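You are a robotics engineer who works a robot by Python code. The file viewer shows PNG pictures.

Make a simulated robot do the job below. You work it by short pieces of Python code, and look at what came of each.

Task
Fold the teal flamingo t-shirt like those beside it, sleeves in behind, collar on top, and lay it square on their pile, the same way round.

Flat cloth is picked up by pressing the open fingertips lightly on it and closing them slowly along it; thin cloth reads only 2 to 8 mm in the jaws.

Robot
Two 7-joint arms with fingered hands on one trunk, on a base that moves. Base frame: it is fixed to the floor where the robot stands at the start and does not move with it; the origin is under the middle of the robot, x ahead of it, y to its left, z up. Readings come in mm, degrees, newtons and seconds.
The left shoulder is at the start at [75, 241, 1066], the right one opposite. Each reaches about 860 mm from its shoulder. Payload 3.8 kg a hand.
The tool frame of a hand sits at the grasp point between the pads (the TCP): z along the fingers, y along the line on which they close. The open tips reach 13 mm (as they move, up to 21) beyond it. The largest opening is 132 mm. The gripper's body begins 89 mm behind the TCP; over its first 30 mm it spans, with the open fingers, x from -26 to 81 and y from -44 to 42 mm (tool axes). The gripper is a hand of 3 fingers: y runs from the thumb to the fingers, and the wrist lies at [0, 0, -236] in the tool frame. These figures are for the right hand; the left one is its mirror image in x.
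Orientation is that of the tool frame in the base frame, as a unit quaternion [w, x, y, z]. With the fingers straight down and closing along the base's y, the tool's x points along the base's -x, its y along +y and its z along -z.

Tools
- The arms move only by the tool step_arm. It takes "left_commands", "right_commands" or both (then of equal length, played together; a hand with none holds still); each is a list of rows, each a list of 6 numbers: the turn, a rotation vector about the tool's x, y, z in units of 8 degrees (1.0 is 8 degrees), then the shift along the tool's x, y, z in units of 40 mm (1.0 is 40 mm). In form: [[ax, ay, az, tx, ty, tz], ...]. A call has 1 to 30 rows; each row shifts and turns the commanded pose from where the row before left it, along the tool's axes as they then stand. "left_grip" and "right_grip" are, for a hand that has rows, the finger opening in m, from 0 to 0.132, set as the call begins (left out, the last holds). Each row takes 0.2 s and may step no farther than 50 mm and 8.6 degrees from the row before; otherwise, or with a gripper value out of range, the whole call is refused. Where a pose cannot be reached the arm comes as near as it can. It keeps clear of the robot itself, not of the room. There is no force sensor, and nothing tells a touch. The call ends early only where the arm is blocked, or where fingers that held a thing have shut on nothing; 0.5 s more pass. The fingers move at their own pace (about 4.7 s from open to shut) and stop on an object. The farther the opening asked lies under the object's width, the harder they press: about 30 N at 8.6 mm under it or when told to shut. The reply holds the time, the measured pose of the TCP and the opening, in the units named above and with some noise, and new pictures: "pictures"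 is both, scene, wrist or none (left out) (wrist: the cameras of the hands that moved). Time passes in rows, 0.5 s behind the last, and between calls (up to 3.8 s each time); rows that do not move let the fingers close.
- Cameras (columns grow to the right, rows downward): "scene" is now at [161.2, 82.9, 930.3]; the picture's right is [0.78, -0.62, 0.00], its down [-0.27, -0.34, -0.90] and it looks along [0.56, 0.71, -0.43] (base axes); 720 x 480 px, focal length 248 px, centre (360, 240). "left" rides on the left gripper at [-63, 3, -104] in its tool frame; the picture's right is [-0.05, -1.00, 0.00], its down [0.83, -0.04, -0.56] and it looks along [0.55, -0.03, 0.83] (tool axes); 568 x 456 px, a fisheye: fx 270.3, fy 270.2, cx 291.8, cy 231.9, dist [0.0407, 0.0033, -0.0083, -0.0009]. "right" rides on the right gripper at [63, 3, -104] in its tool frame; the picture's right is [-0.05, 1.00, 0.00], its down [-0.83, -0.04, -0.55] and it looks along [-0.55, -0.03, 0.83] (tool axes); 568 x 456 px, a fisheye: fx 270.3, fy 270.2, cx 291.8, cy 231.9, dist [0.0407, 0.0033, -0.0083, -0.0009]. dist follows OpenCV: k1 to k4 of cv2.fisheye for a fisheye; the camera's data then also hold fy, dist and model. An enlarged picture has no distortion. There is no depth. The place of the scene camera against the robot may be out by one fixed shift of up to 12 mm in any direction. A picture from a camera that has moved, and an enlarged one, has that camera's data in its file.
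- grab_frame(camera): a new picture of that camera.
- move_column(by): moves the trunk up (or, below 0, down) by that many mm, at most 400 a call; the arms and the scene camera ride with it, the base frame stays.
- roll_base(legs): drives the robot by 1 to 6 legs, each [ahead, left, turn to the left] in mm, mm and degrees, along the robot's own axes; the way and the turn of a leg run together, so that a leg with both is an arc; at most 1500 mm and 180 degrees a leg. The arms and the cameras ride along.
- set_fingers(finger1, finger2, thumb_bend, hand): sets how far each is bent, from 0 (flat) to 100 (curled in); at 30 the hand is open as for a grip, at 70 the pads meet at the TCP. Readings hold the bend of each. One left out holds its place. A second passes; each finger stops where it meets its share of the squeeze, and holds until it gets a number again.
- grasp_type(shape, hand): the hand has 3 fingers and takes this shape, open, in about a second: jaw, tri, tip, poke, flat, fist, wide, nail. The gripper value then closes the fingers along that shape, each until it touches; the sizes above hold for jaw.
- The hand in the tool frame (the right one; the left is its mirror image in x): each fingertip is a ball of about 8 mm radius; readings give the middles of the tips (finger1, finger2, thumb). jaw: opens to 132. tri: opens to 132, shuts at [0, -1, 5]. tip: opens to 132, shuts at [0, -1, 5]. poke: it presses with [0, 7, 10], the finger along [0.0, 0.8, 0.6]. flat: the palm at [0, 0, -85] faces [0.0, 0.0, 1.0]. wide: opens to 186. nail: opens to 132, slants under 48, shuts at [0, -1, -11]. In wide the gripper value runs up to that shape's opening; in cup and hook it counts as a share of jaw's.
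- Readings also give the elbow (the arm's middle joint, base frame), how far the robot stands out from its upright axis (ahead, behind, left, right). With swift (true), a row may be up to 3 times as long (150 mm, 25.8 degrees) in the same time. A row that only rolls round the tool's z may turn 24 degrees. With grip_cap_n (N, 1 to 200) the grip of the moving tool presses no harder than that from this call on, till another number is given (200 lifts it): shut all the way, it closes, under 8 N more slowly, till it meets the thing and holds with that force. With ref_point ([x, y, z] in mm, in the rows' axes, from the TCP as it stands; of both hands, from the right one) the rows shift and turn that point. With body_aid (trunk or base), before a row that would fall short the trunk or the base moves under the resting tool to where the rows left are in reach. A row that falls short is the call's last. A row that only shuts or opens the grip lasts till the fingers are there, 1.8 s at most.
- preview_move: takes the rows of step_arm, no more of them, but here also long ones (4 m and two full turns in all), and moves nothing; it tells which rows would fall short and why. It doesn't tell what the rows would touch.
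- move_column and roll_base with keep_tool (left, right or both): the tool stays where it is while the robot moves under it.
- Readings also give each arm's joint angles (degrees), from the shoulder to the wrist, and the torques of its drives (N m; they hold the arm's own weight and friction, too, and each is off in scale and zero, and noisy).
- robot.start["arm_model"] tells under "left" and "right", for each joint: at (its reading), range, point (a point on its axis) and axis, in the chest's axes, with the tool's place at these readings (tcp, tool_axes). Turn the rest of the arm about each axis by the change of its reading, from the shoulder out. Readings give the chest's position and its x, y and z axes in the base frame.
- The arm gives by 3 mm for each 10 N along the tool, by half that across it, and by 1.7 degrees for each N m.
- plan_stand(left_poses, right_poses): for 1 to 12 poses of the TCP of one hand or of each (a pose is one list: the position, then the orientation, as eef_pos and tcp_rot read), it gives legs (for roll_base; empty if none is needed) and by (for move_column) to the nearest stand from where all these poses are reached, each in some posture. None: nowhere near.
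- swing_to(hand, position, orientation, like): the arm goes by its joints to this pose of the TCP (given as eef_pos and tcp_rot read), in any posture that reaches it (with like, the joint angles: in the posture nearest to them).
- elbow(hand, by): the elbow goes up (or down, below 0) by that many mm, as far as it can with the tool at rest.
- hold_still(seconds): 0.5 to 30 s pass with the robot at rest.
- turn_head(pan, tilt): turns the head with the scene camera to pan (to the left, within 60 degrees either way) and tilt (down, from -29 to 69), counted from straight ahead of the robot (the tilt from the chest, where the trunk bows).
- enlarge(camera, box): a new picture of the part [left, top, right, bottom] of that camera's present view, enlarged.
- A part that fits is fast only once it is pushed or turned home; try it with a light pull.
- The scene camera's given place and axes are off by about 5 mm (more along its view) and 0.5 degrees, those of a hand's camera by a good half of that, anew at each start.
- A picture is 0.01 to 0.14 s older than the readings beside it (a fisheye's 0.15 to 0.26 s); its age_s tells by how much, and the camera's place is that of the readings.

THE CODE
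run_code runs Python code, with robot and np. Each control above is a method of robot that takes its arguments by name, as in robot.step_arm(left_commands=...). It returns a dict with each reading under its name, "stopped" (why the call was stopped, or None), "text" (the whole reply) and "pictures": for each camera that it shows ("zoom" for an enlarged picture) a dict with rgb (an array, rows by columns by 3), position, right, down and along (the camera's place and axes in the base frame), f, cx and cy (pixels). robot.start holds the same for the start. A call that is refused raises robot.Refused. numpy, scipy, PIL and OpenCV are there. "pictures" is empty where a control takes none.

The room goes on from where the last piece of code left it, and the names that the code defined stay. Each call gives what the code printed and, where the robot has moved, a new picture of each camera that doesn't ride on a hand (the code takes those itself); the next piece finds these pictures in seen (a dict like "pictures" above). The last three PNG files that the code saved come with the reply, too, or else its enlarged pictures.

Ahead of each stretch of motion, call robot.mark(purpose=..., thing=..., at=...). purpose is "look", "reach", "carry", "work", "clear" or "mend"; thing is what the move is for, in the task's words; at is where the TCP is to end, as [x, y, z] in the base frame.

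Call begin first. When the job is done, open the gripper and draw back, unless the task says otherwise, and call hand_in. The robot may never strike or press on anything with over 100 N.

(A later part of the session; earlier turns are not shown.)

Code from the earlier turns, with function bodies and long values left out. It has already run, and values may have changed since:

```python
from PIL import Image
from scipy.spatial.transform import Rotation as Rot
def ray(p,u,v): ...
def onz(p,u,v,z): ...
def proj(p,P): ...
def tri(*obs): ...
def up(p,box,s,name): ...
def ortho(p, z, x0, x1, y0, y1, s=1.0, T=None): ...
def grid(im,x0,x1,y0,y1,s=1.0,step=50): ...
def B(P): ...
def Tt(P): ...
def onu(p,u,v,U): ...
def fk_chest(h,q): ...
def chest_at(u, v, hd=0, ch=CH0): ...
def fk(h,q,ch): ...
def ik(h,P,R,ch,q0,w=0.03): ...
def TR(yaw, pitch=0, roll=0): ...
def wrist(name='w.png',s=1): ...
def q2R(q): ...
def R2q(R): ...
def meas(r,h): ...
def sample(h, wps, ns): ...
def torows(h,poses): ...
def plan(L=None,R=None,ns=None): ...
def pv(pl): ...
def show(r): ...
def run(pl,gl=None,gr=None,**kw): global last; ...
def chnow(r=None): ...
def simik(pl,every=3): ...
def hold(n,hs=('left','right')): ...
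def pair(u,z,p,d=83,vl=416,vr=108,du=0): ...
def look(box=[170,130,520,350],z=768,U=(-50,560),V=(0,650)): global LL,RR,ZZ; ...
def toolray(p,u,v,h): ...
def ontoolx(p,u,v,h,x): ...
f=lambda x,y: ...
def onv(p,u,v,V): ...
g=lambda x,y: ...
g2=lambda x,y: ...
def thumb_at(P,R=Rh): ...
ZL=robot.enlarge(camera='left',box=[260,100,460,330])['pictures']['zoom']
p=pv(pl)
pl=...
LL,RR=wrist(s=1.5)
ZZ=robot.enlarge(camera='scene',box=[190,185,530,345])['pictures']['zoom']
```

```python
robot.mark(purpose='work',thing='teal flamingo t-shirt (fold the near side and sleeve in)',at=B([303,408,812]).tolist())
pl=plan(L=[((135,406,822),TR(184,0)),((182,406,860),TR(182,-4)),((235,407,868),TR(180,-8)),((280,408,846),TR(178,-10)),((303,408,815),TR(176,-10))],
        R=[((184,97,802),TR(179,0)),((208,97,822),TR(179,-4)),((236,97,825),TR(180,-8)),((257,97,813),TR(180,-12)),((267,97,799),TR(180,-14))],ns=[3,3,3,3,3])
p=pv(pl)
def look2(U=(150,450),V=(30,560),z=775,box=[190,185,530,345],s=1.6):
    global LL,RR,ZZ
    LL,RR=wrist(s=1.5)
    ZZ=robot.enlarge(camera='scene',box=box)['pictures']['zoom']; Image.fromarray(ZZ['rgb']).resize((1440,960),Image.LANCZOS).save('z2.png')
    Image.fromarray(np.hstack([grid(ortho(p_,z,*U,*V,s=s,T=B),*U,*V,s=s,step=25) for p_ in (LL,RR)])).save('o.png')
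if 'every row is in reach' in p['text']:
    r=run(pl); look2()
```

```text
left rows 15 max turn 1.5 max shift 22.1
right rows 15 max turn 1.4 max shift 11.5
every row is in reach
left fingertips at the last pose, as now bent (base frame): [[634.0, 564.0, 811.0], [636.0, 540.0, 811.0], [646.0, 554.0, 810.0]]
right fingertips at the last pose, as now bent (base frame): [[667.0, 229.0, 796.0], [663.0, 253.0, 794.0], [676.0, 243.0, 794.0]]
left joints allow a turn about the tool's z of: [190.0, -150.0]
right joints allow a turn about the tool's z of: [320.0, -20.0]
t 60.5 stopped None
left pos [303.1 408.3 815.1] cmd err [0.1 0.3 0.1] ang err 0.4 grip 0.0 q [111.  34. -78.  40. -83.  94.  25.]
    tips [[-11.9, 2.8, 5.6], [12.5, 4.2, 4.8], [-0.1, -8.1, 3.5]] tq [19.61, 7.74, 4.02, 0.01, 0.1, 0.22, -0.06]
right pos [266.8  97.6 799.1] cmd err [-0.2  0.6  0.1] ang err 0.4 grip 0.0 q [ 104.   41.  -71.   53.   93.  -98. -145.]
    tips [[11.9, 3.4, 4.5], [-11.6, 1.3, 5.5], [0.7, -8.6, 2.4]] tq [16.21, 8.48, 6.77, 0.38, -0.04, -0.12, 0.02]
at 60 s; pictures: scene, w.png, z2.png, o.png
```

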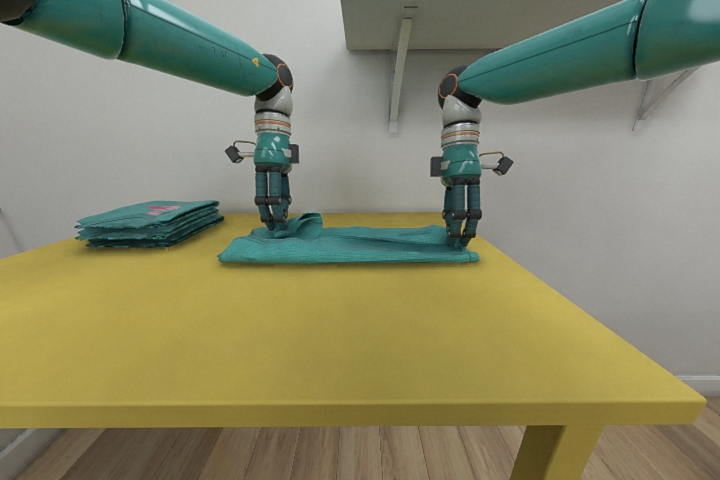

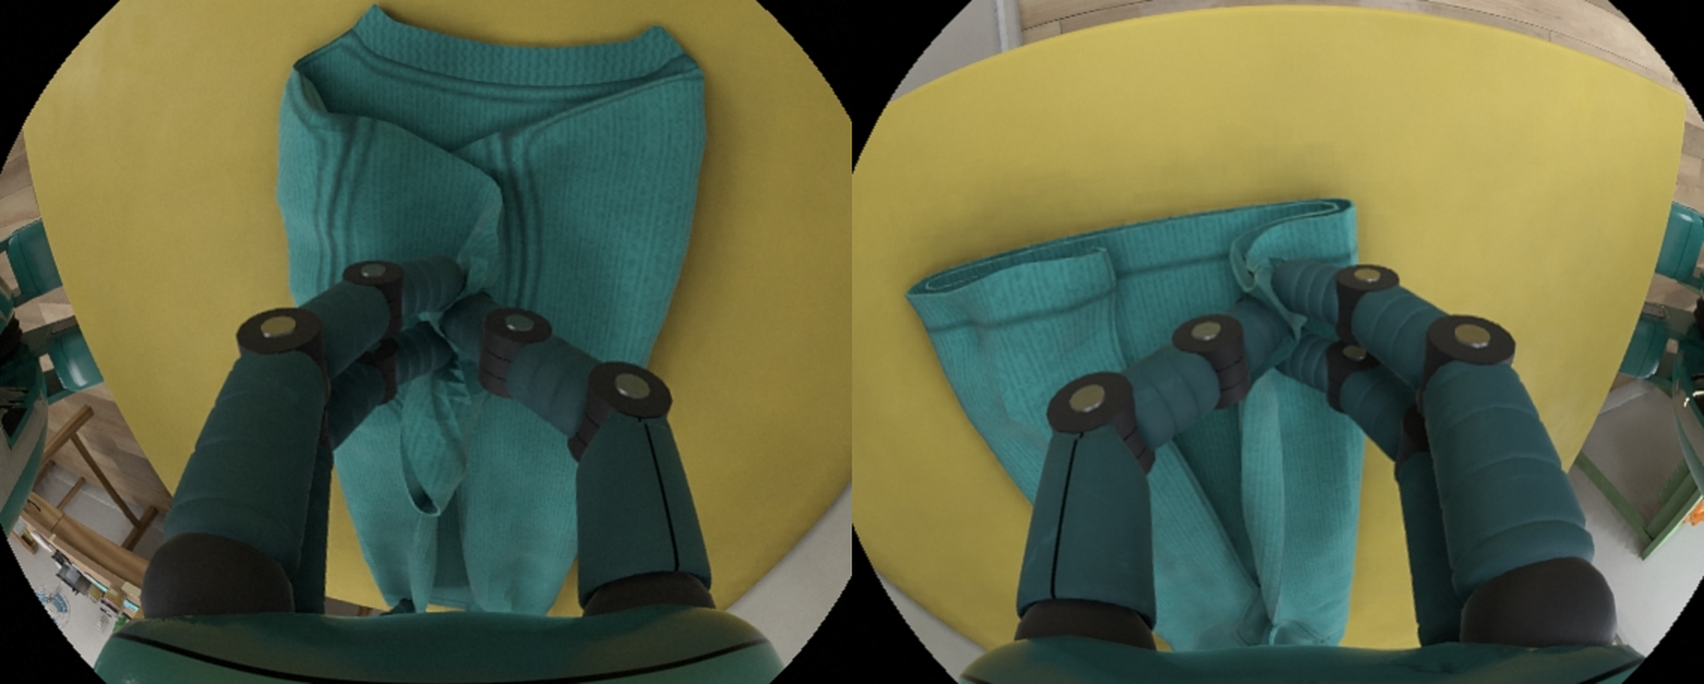

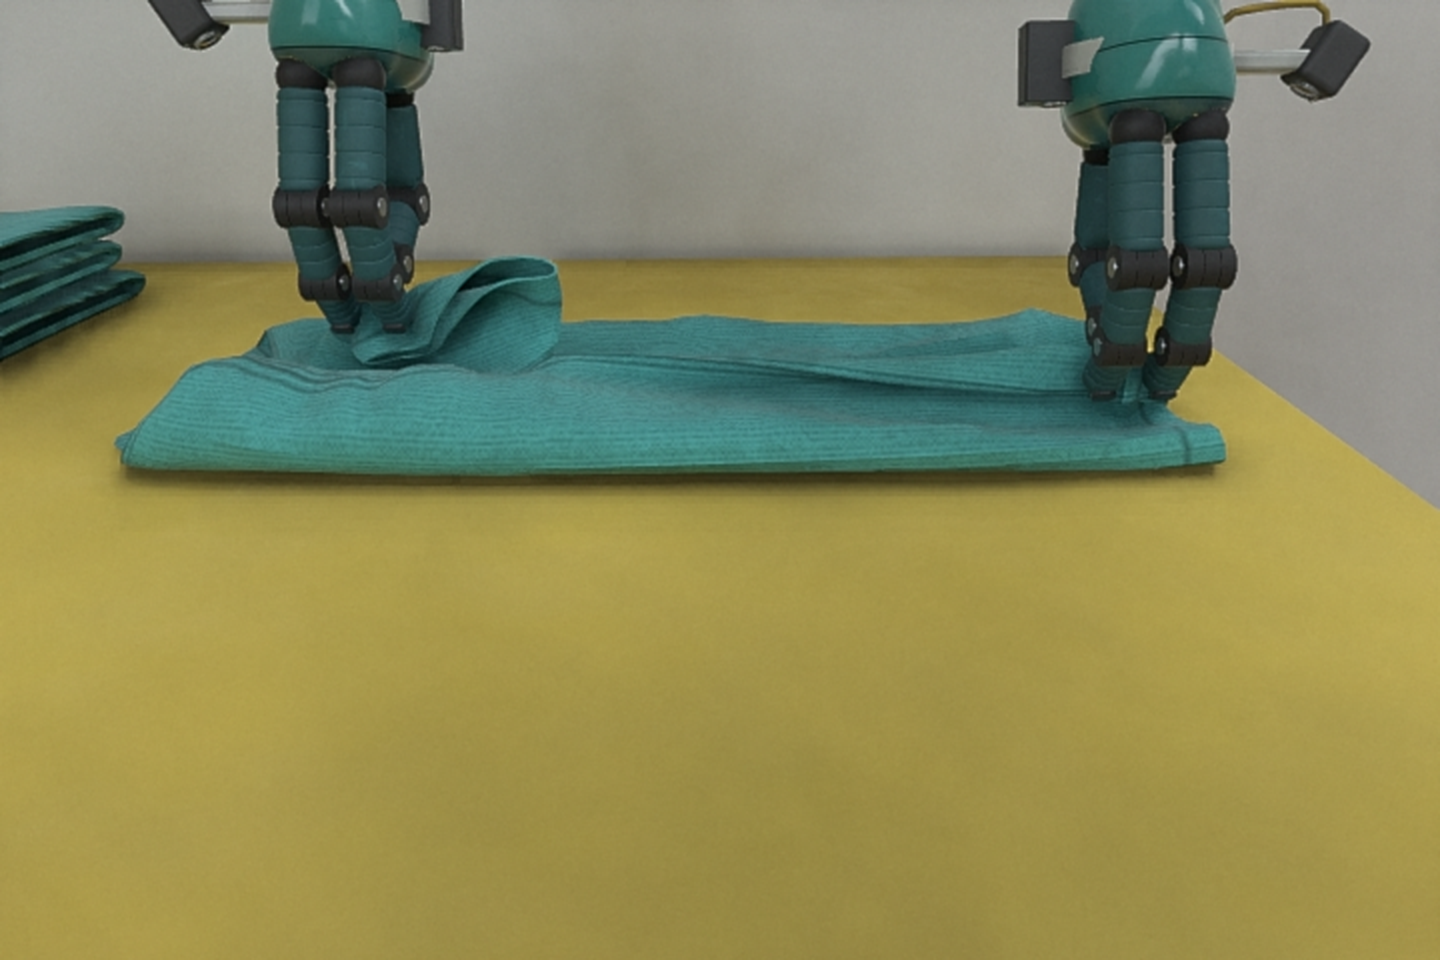

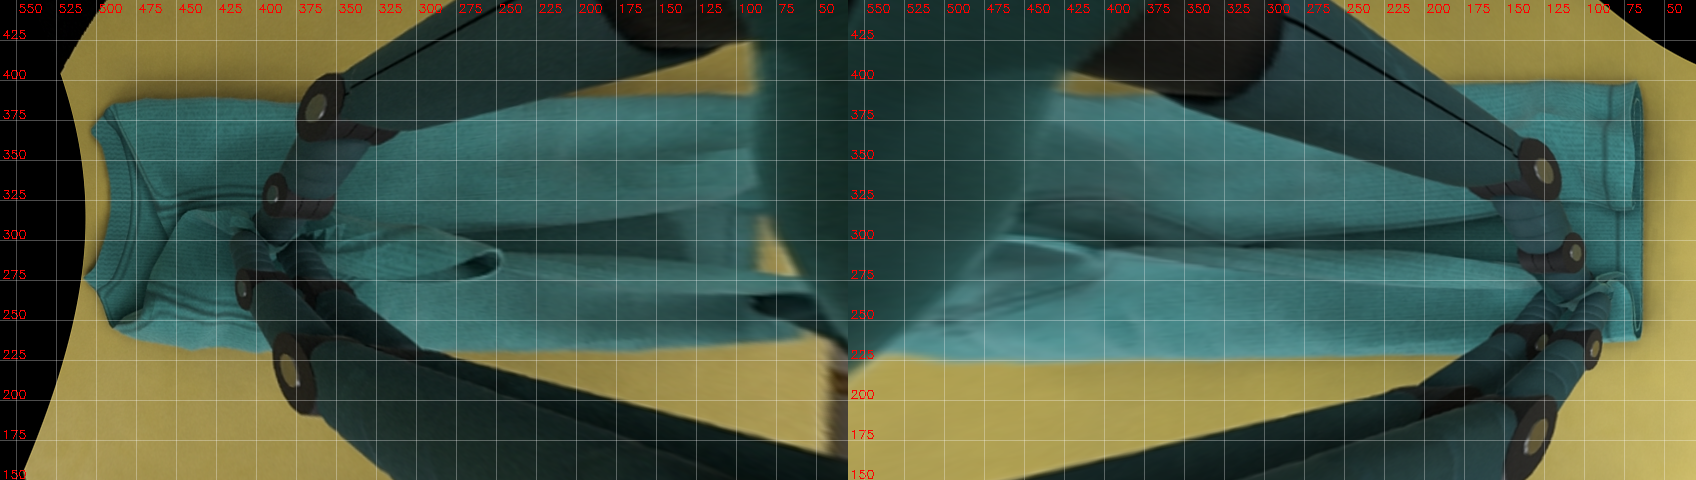

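```python
robot.mark(purpose='clear',thing='teal flamingo t-shirt (near fold)',at=B([328,402,816]).tolist())
pl=plan(L=[((328,402,816),TR(178,4))],R=[((293,97,802),TR(180,6))],ns=[9])
r=run(pl,gl=50,gr=50); look2()
```

```text
left rows 9 max turn 1.6 max shift 2.9
right rows 9 max turn 2.2 max shift 2.9
left joints allow a turn about the tool's z of: [210.0, -130.0]
right joints allow a turn about the tool's z of: [310.0, -40.0]
t 62.6 stopped None
left pos [328.2 402.4 816.6] cmd err [0.2 0.4 0.6] ang err 0.2 grip 51.0 q [110.  42. -79.  58. -90.  82.  38.]
    tips [[-12.4, 33.2, 4.5], [12.4, 33.3, 4.9], [0.5, -34.2, 4.2]] tq [18.78, 6.8, 5.23, -0.3, 0.16, 0.05, -0.15]
right pos [292.7  97.9 802.6] cmd err [-0.3  0.9  0.6] ang err 0.5 grip 51.3 q [ 102.   51.  -72.   76.   82.  -82. -132.]
    tips [[12.4, 32.7, 5.2], [-11.9, 32.8, 4.9], [0.1, -33.7, 4.1]] tq [15.1, 8.38, 9.54, -0.02, -0.16, 0.05, 0.03]
at 63 s; pictures: scene, w.png, z2.png, o.png
```

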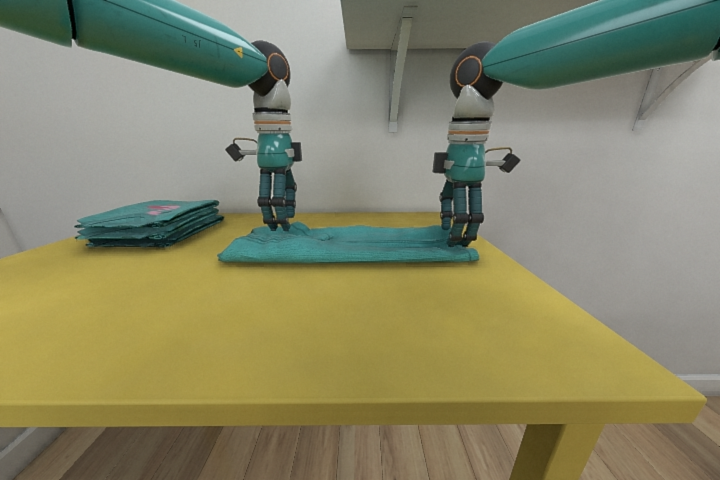

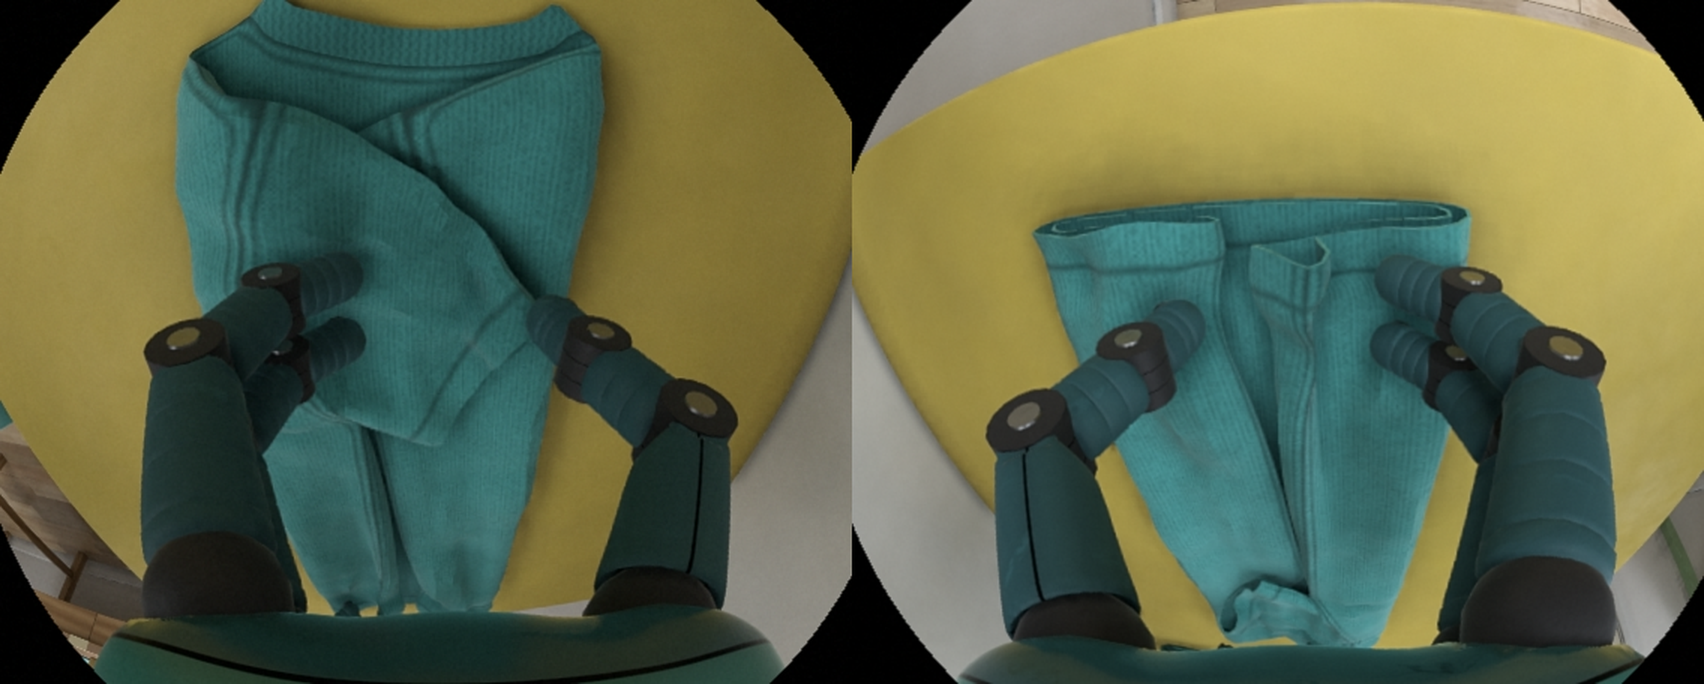

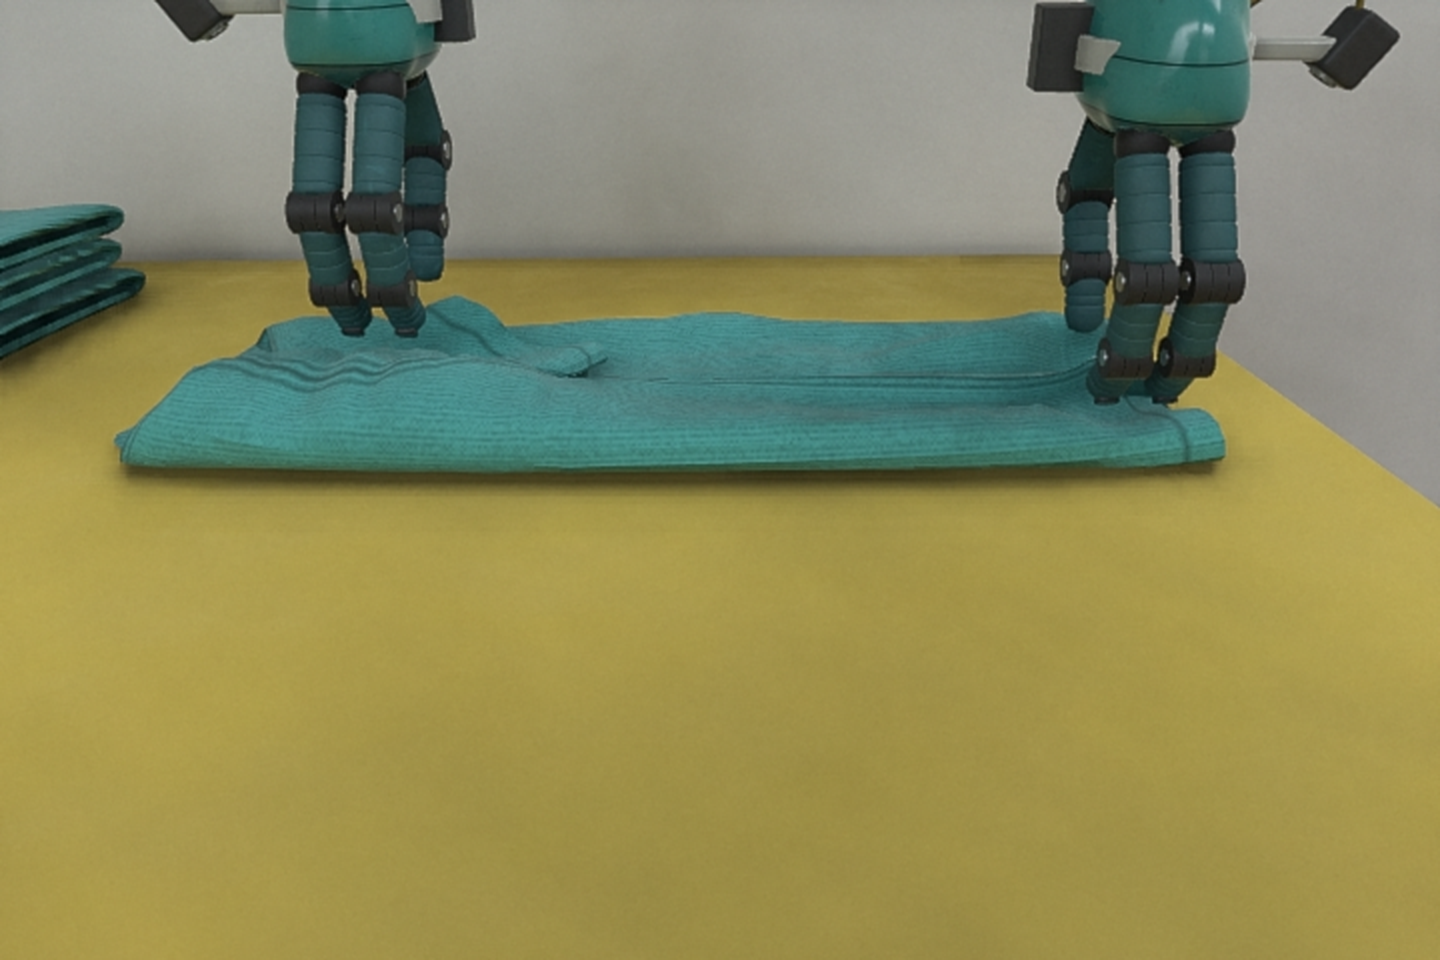

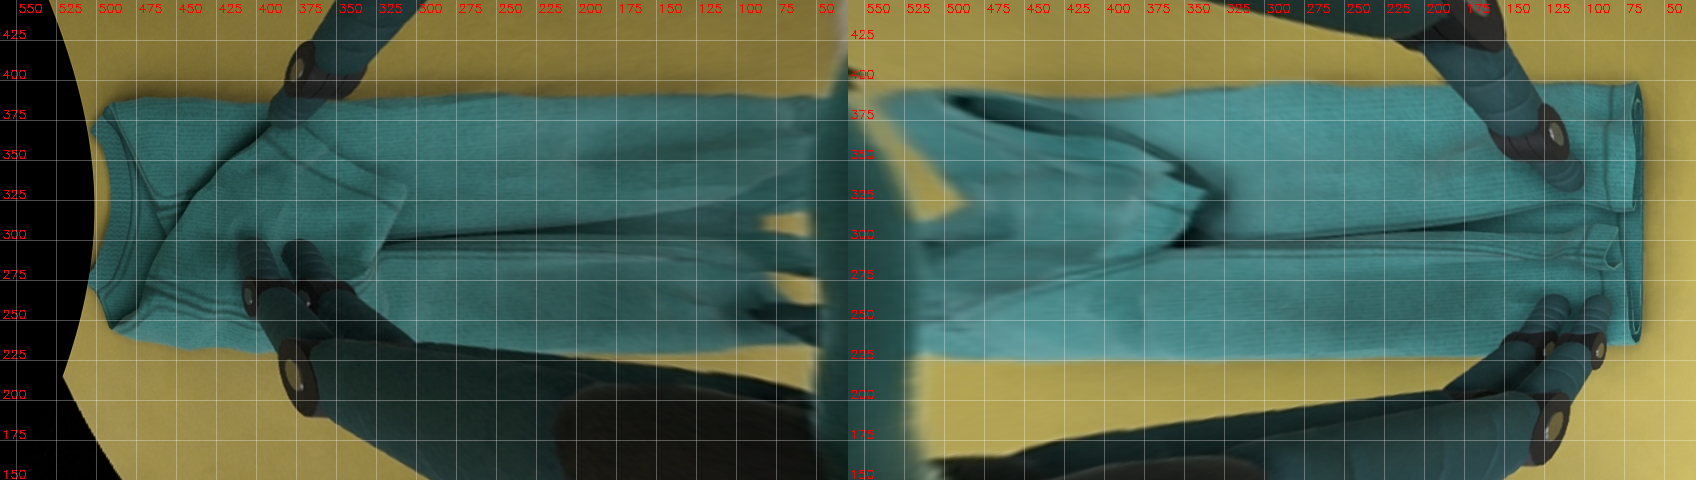

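```python
robot.mark(purpose='reach',thing='teal flamingo t-shirt (both ends of the folded strip)',at=B([312,402,780]).tolist())
pl=plan(L=[((312,402,812),TR(181,0)),((312,402,780),TR(181,0))],R=[((317,100,808),TR(181,0)),((317,100,780.5),TR(181,0))],ns=[6,5])
r=run(pl,gl=84,gr=90); look2()
def tilt(R,deg): return R@Rot.from_euler('y',deg,degrees=True).as_matrix()
print(tilt(TR(90),-10)[:,2])
```

```text
left rows 11 max turn 0.8 max shift 8.9
right rows 11 max turn 1.0 max shift 8.3
left joints allow a turn about the tool's z of: [210.0, -130.0]
right joints allow a turn about the tool's z of: [320.0, -20.0]
t 65.2 stopped None
left pos [312.5 401.7 782.1] cmd err [ 0.5 -0.3  2.1] ang err 0.1 grip 81.6 q [107.  40. -79.  56. -89.  82.  40.]
    tips [[-11.2, 49.0, 5.0], [12.0, 50.1, 4.8], [-0.5, -51.0, 3.9]] tq [16.74, 6.14, 4.27, -0.18, 0.04, 0.02, -0.16]
right pos [317.1 100.7 782.5] cmd err [0.1 0.7 2. ] ang err 0.3 grip 86.7 q [ 103.   42.  -71.   55.   86.  -85. -145.]
    tips [[10.8, 53.6, 5.0], [-12.8, 53.1, 4.9], [-0.2, -53.4, 4.2]] tq [14.74, 6.58, 6.85, 0.03, -0.14, 0.1, -0.02]
[ 0.2 -0.  -1. ]
at 65 s; pictures: scene, w.png, z2.png, o.png
```

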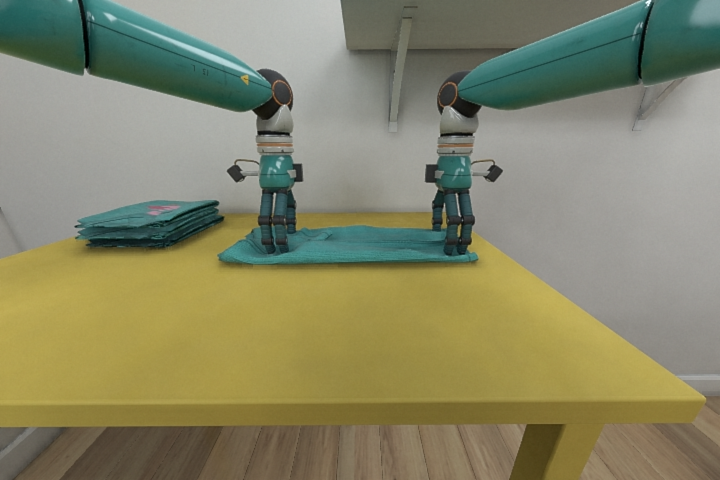

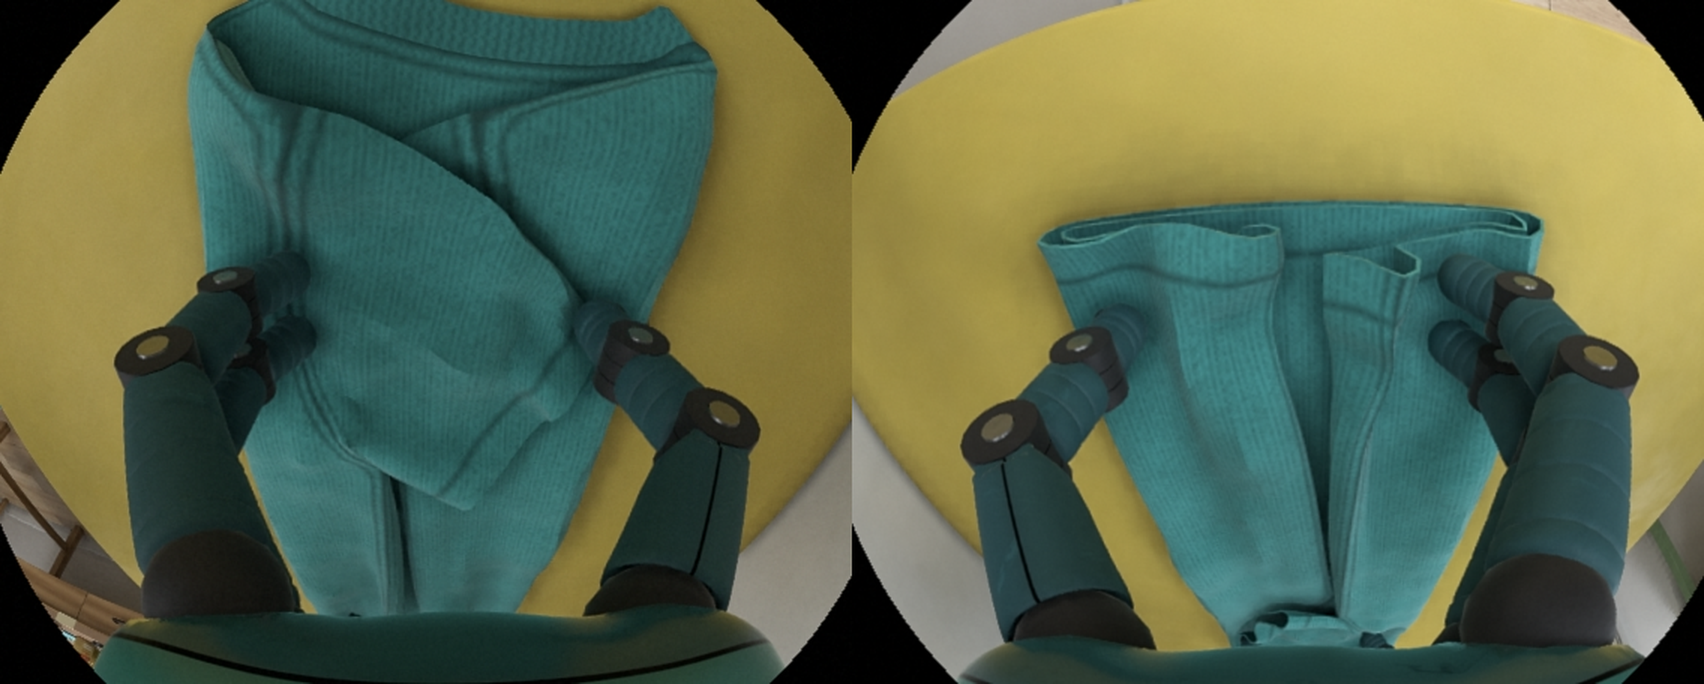

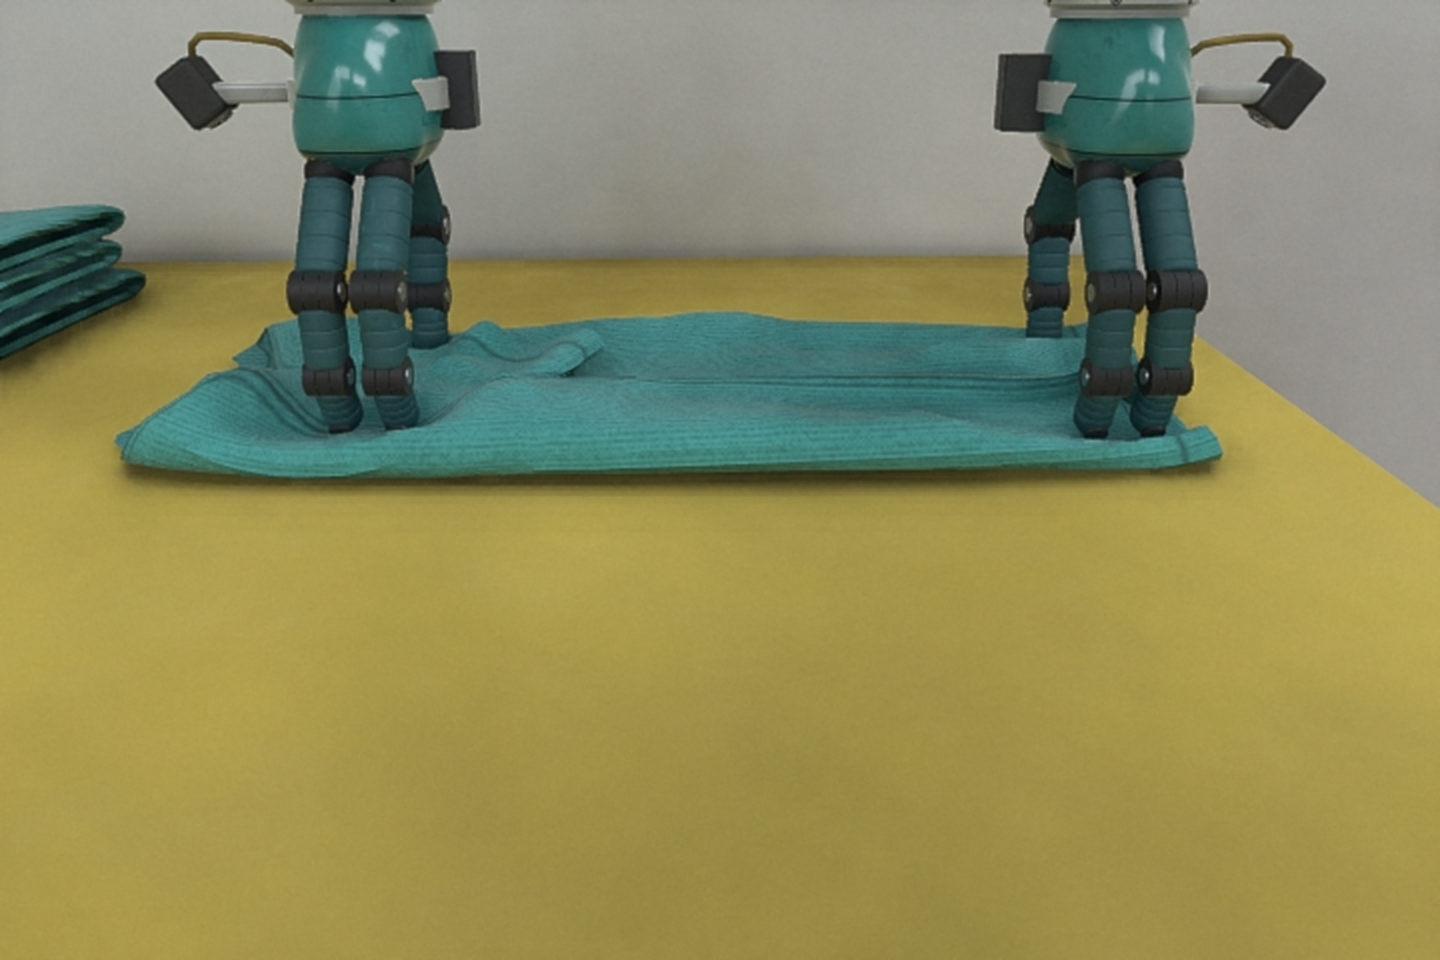

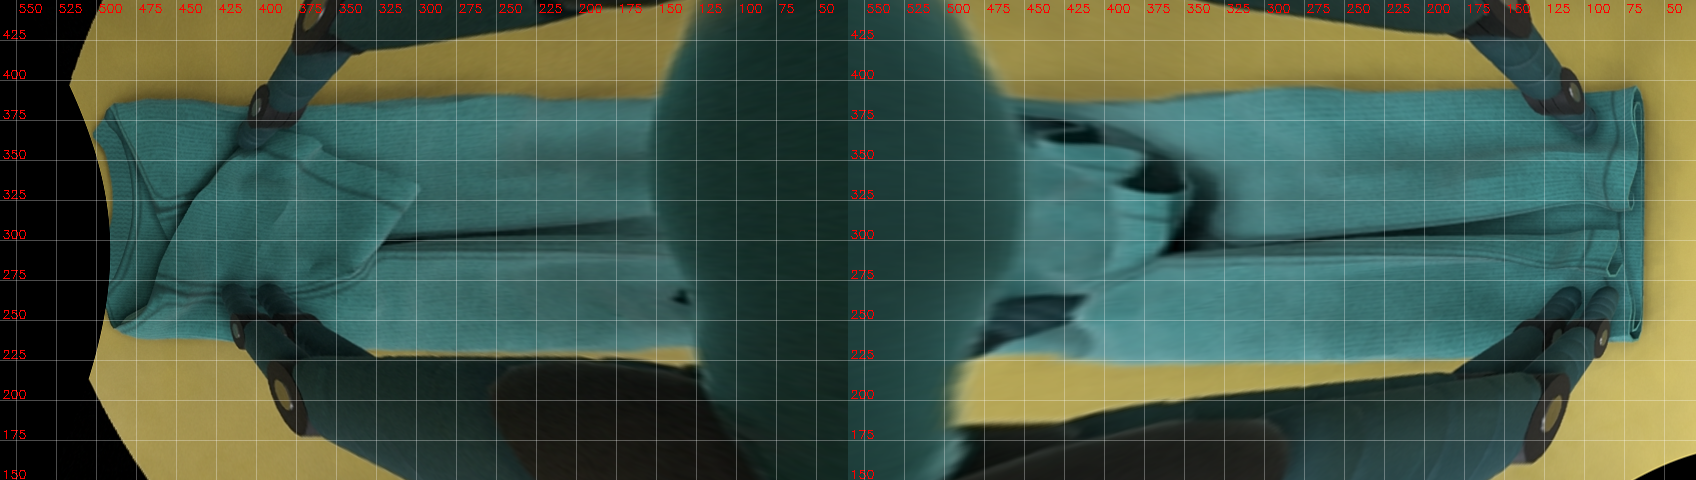

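```python
robot.mark(purpose='work',thing='teal flamingo t-shirt (turn the strip a quarter on the table)',at=B([55,397,780]).tolist())
def spin(phi,zl=779.3,zr=779.8):
    f=phi/90.4; Lp=np.array([312+45*f,402.,zl+0.8*f]); c,s=np.cos(np.radians(-phi)),np.sin(np.radians(-phi))
    Rp=np.array([Lp[0]+5*c+302*s,Lp[1]+5*s-302*c,zr])
    return (Lp,tilt(TR(181-phi),-8*f)),(Rp,TR(181-phi))
def planposes(L,R):
    return {'left':(L,torows('left',L)),'right':(R,torows('right',R))}
ph=list(np.r_[1,3,np.linspace(6,90.4,26)])
w=[spin(x) for x in ph]
pl=planposes([x[0] for x in w],[x[1] for x in w]); p=pv(pl); simik(pl,every=7)
if 'every row is in reach' in p['text']:
    pl=planposes([x[0] for x in w[:10]],[x[1] for x in w[:10]]); r=run(pl); look2(U=(0,520),V=(30,600),s=1.4,box=[170,185,550,365])
```

```text
every row is in reach
left fingertips at the last pose, as now bent (base frame): [[695.0, 609.0, 777.0], [672.0, 605.0, 774.0], [705.0, 509.0, 776.0]]
right fingertips at the last pose, as now bent (base frame): [[375.0, 543.0, 774.0], [399.0, 548.0, 775.0], [410.0, 441.0, 775.0]]
left 6 [322. 402. 779.] [108.  38. -80.  52. -90.  82.  19.] 0.0 elbow [  67.  551. 1057.]
left 13 [333. 402. 780.] [108.  36. -81.  49. -91.  81.  -5.] 0.0 elbow [  69.  542. 1058.]
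left 20 [345. 402. 780.] [108.  36. -81.  49. -92.  79. -28.] 0.0 elbow [  68.  543. 1058.]
left 27 [357. 402. 780.] [108.  37. -80.  50. -92.  75. -53.] 0.0 elbow [  67.  549. 1056.]
right 6 [226. 116. 780.] [  99.   53.  -71.   87.   84.  -86. -105.] 0.0 elbow [  36. -114. 1042.]
right 13 [131. 178. 780.] [ 97.  50. -71. 107.  81. -88. -60.] 0.0 elbow [  38. -106. 1032.]
right 20 [ 70. 278. 780.] [100.  35. -71. 108.  78. -92. -20.] 0.0 elbow [  60.  -21. 1012.]
right 27 [ 55. 399. 780.] [105.  14. -71.  88.  76. -93.   5.] 0.0 elbow [  54.  100. 1006.]
left joints allow a turn about the tool's z of: [180.0, -160.0]
right joints allow a turn about the tool's z of: [260.0, -80.0]
t 67.9 stopped None
left pos [326.9 401.6 781.7] cmd err [ 0.2 -0.4  2.1] ang err 0.3 grip 69.0 q [108.  37. -80.  50. -90.  83.   8.]
    tips [[-12.7, 43.6, 6.4], [12.2, 45.5, 5.2], [0.7, -42.1, 5.0]] tq [17.91, 6.73, 4.03, -0.63, -0.16, -0.07, -0.16]
right pos [182.7 137.4 781.3] cmd err [0.9 0.4 1.5] ang err 0.4 grip 89.1 q [ 98.  54. -70.  98.  83. -86. -86.]
    tips [[12.1, 54.0, 5.1], [-12.8, 53.1, 4.9], [-0.2, -53.4, 4.2]] tq [11.95, 5.45, 8.37, 0.83, 0.23, -0.03, -0.05]
at 68 s; pictures: scene, w.png, z2.png, o.png
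```

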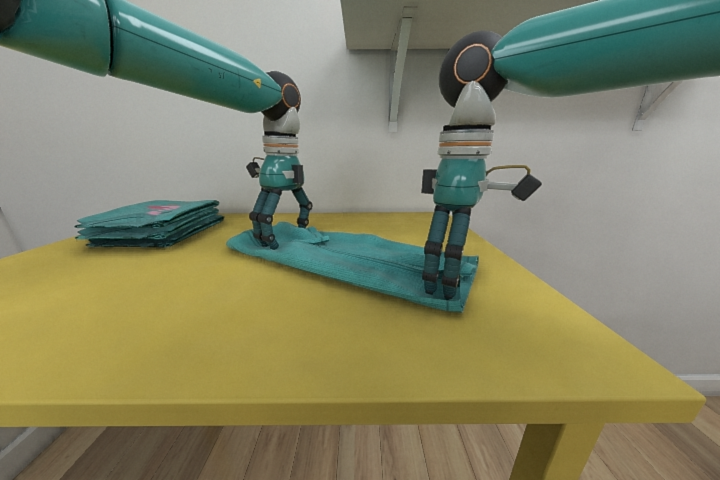

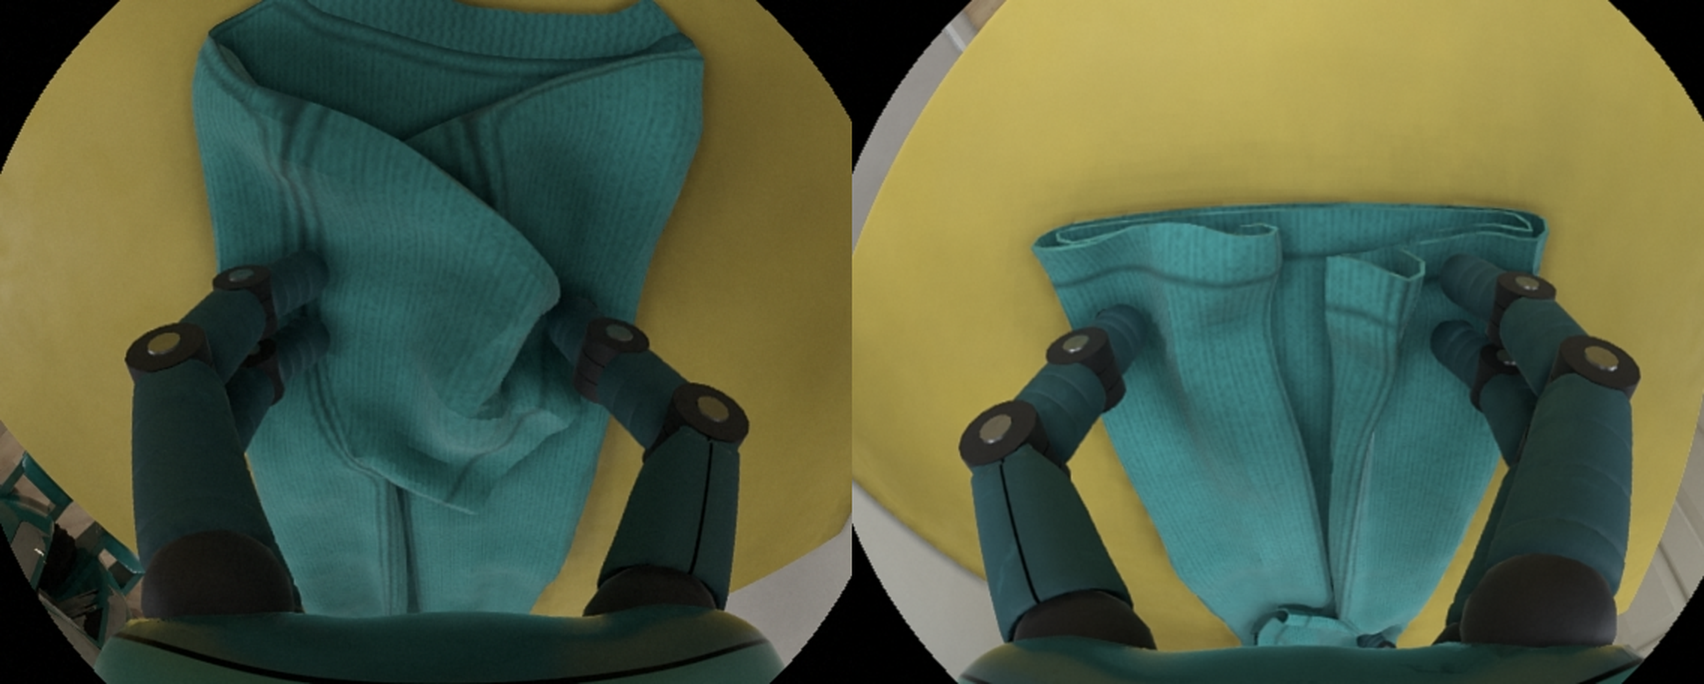

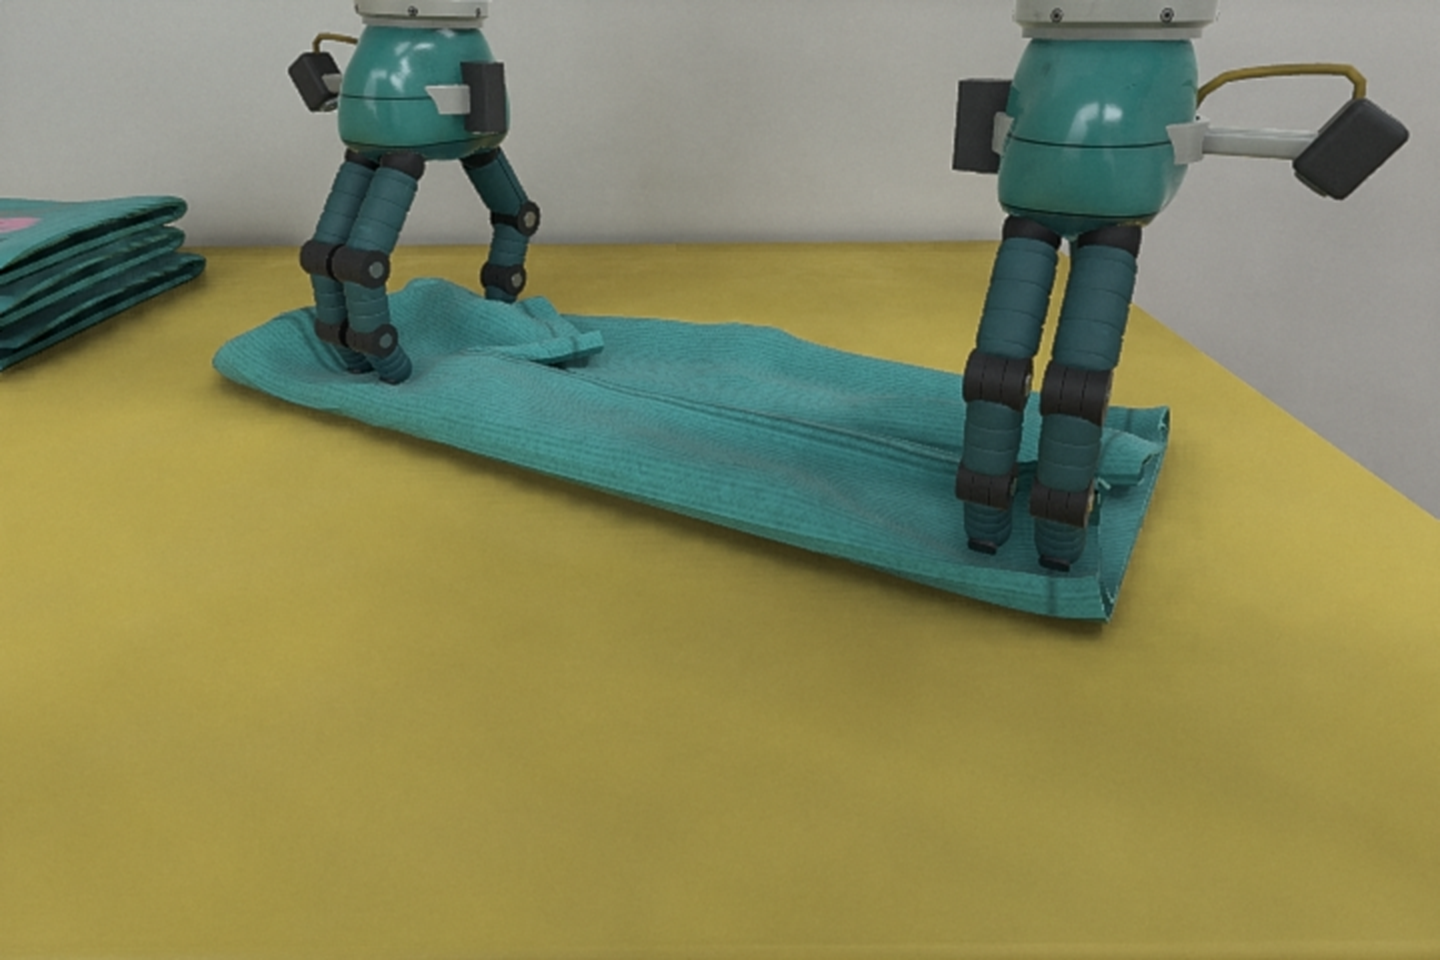

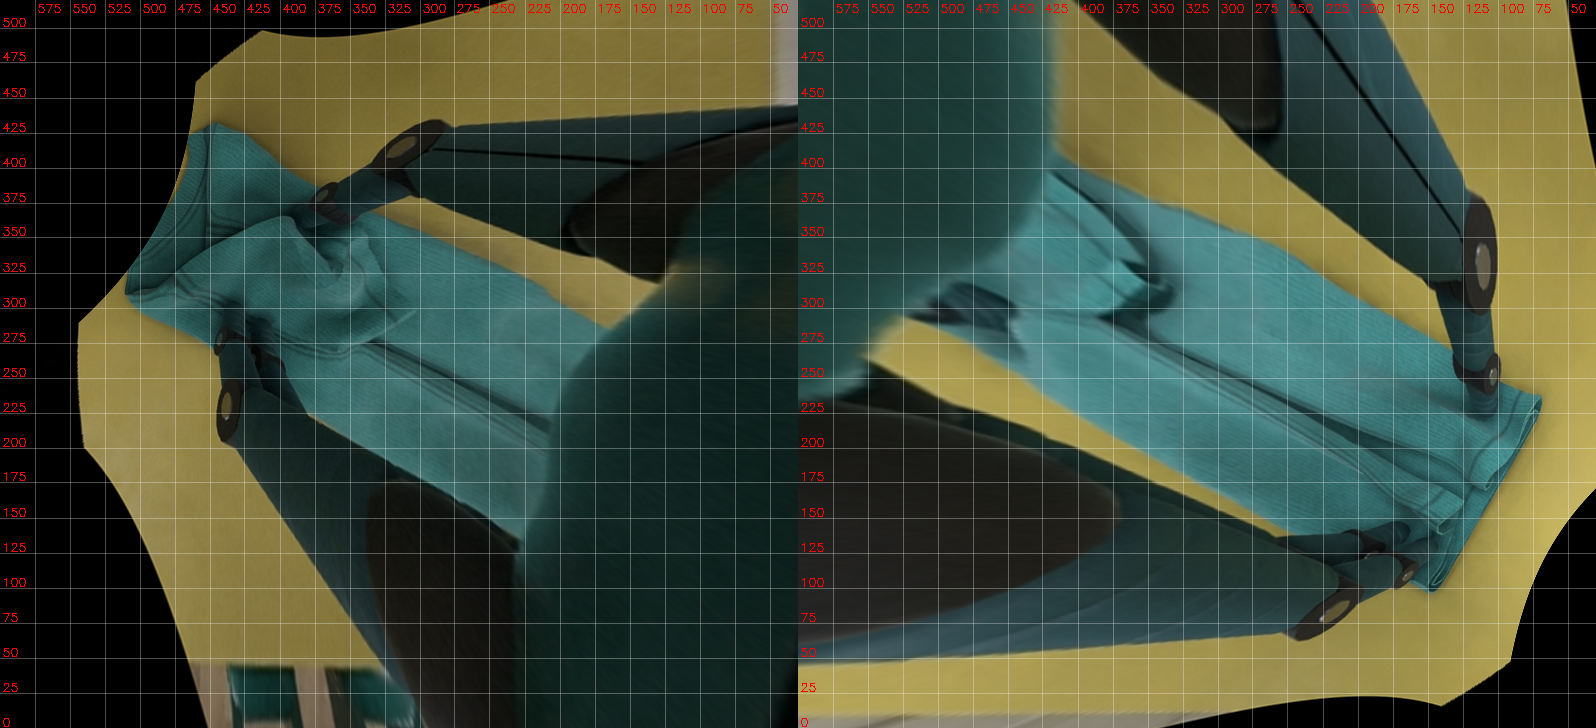

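```python
w=[spin(x,zl=781.3,zr=779.3) for x in ph]
pl=planposes([x[0] for x in w[10:19]],[x[1] for x in w[10:19]]); r=run(pl,gl=88); look2(U=(0,520),V=(30,600),s=1.4,box=[150,185,550,385])
```

```text
left joints allow a turn about the tool's z of: [150.0, -190.0]
right joints allow a turn about the tool's z of: [210.0, -140.0]
t 70.2 stopped None
left pos [342.4 401.4 783. ] cmd err [ 0.6 -0.6  1.2] ang err 0.1 grip 88.7 q [109.  36. -81.  49. -92.  80. -22.]
    tips [[-12.0, 52.7, 6.4], [12.2, 52.7, 4.3], [0.4, -53.1, 4.4]] tq [18.18, 7.58, 4.07, 0.01, -0.13, -0.18, -0.09]
right pos [ 83.3 247.5 780.8] cmd err [0.5 0.8 1.5] ang err 0.2 grip 88.1 q [ 99.  40. -71. 110.  79. -91. -30.]
    tips [[11.4, 52.6, 4.0], [-12.8, 53.1, 4.9], [-0.2, -53.4, 4.2]] tq [11.75, 4.25, 7.77, 0.97, 0.13, 0.23, -0.03]
at 70 s; pictures: scene, w.png, z2.png, o.png
```

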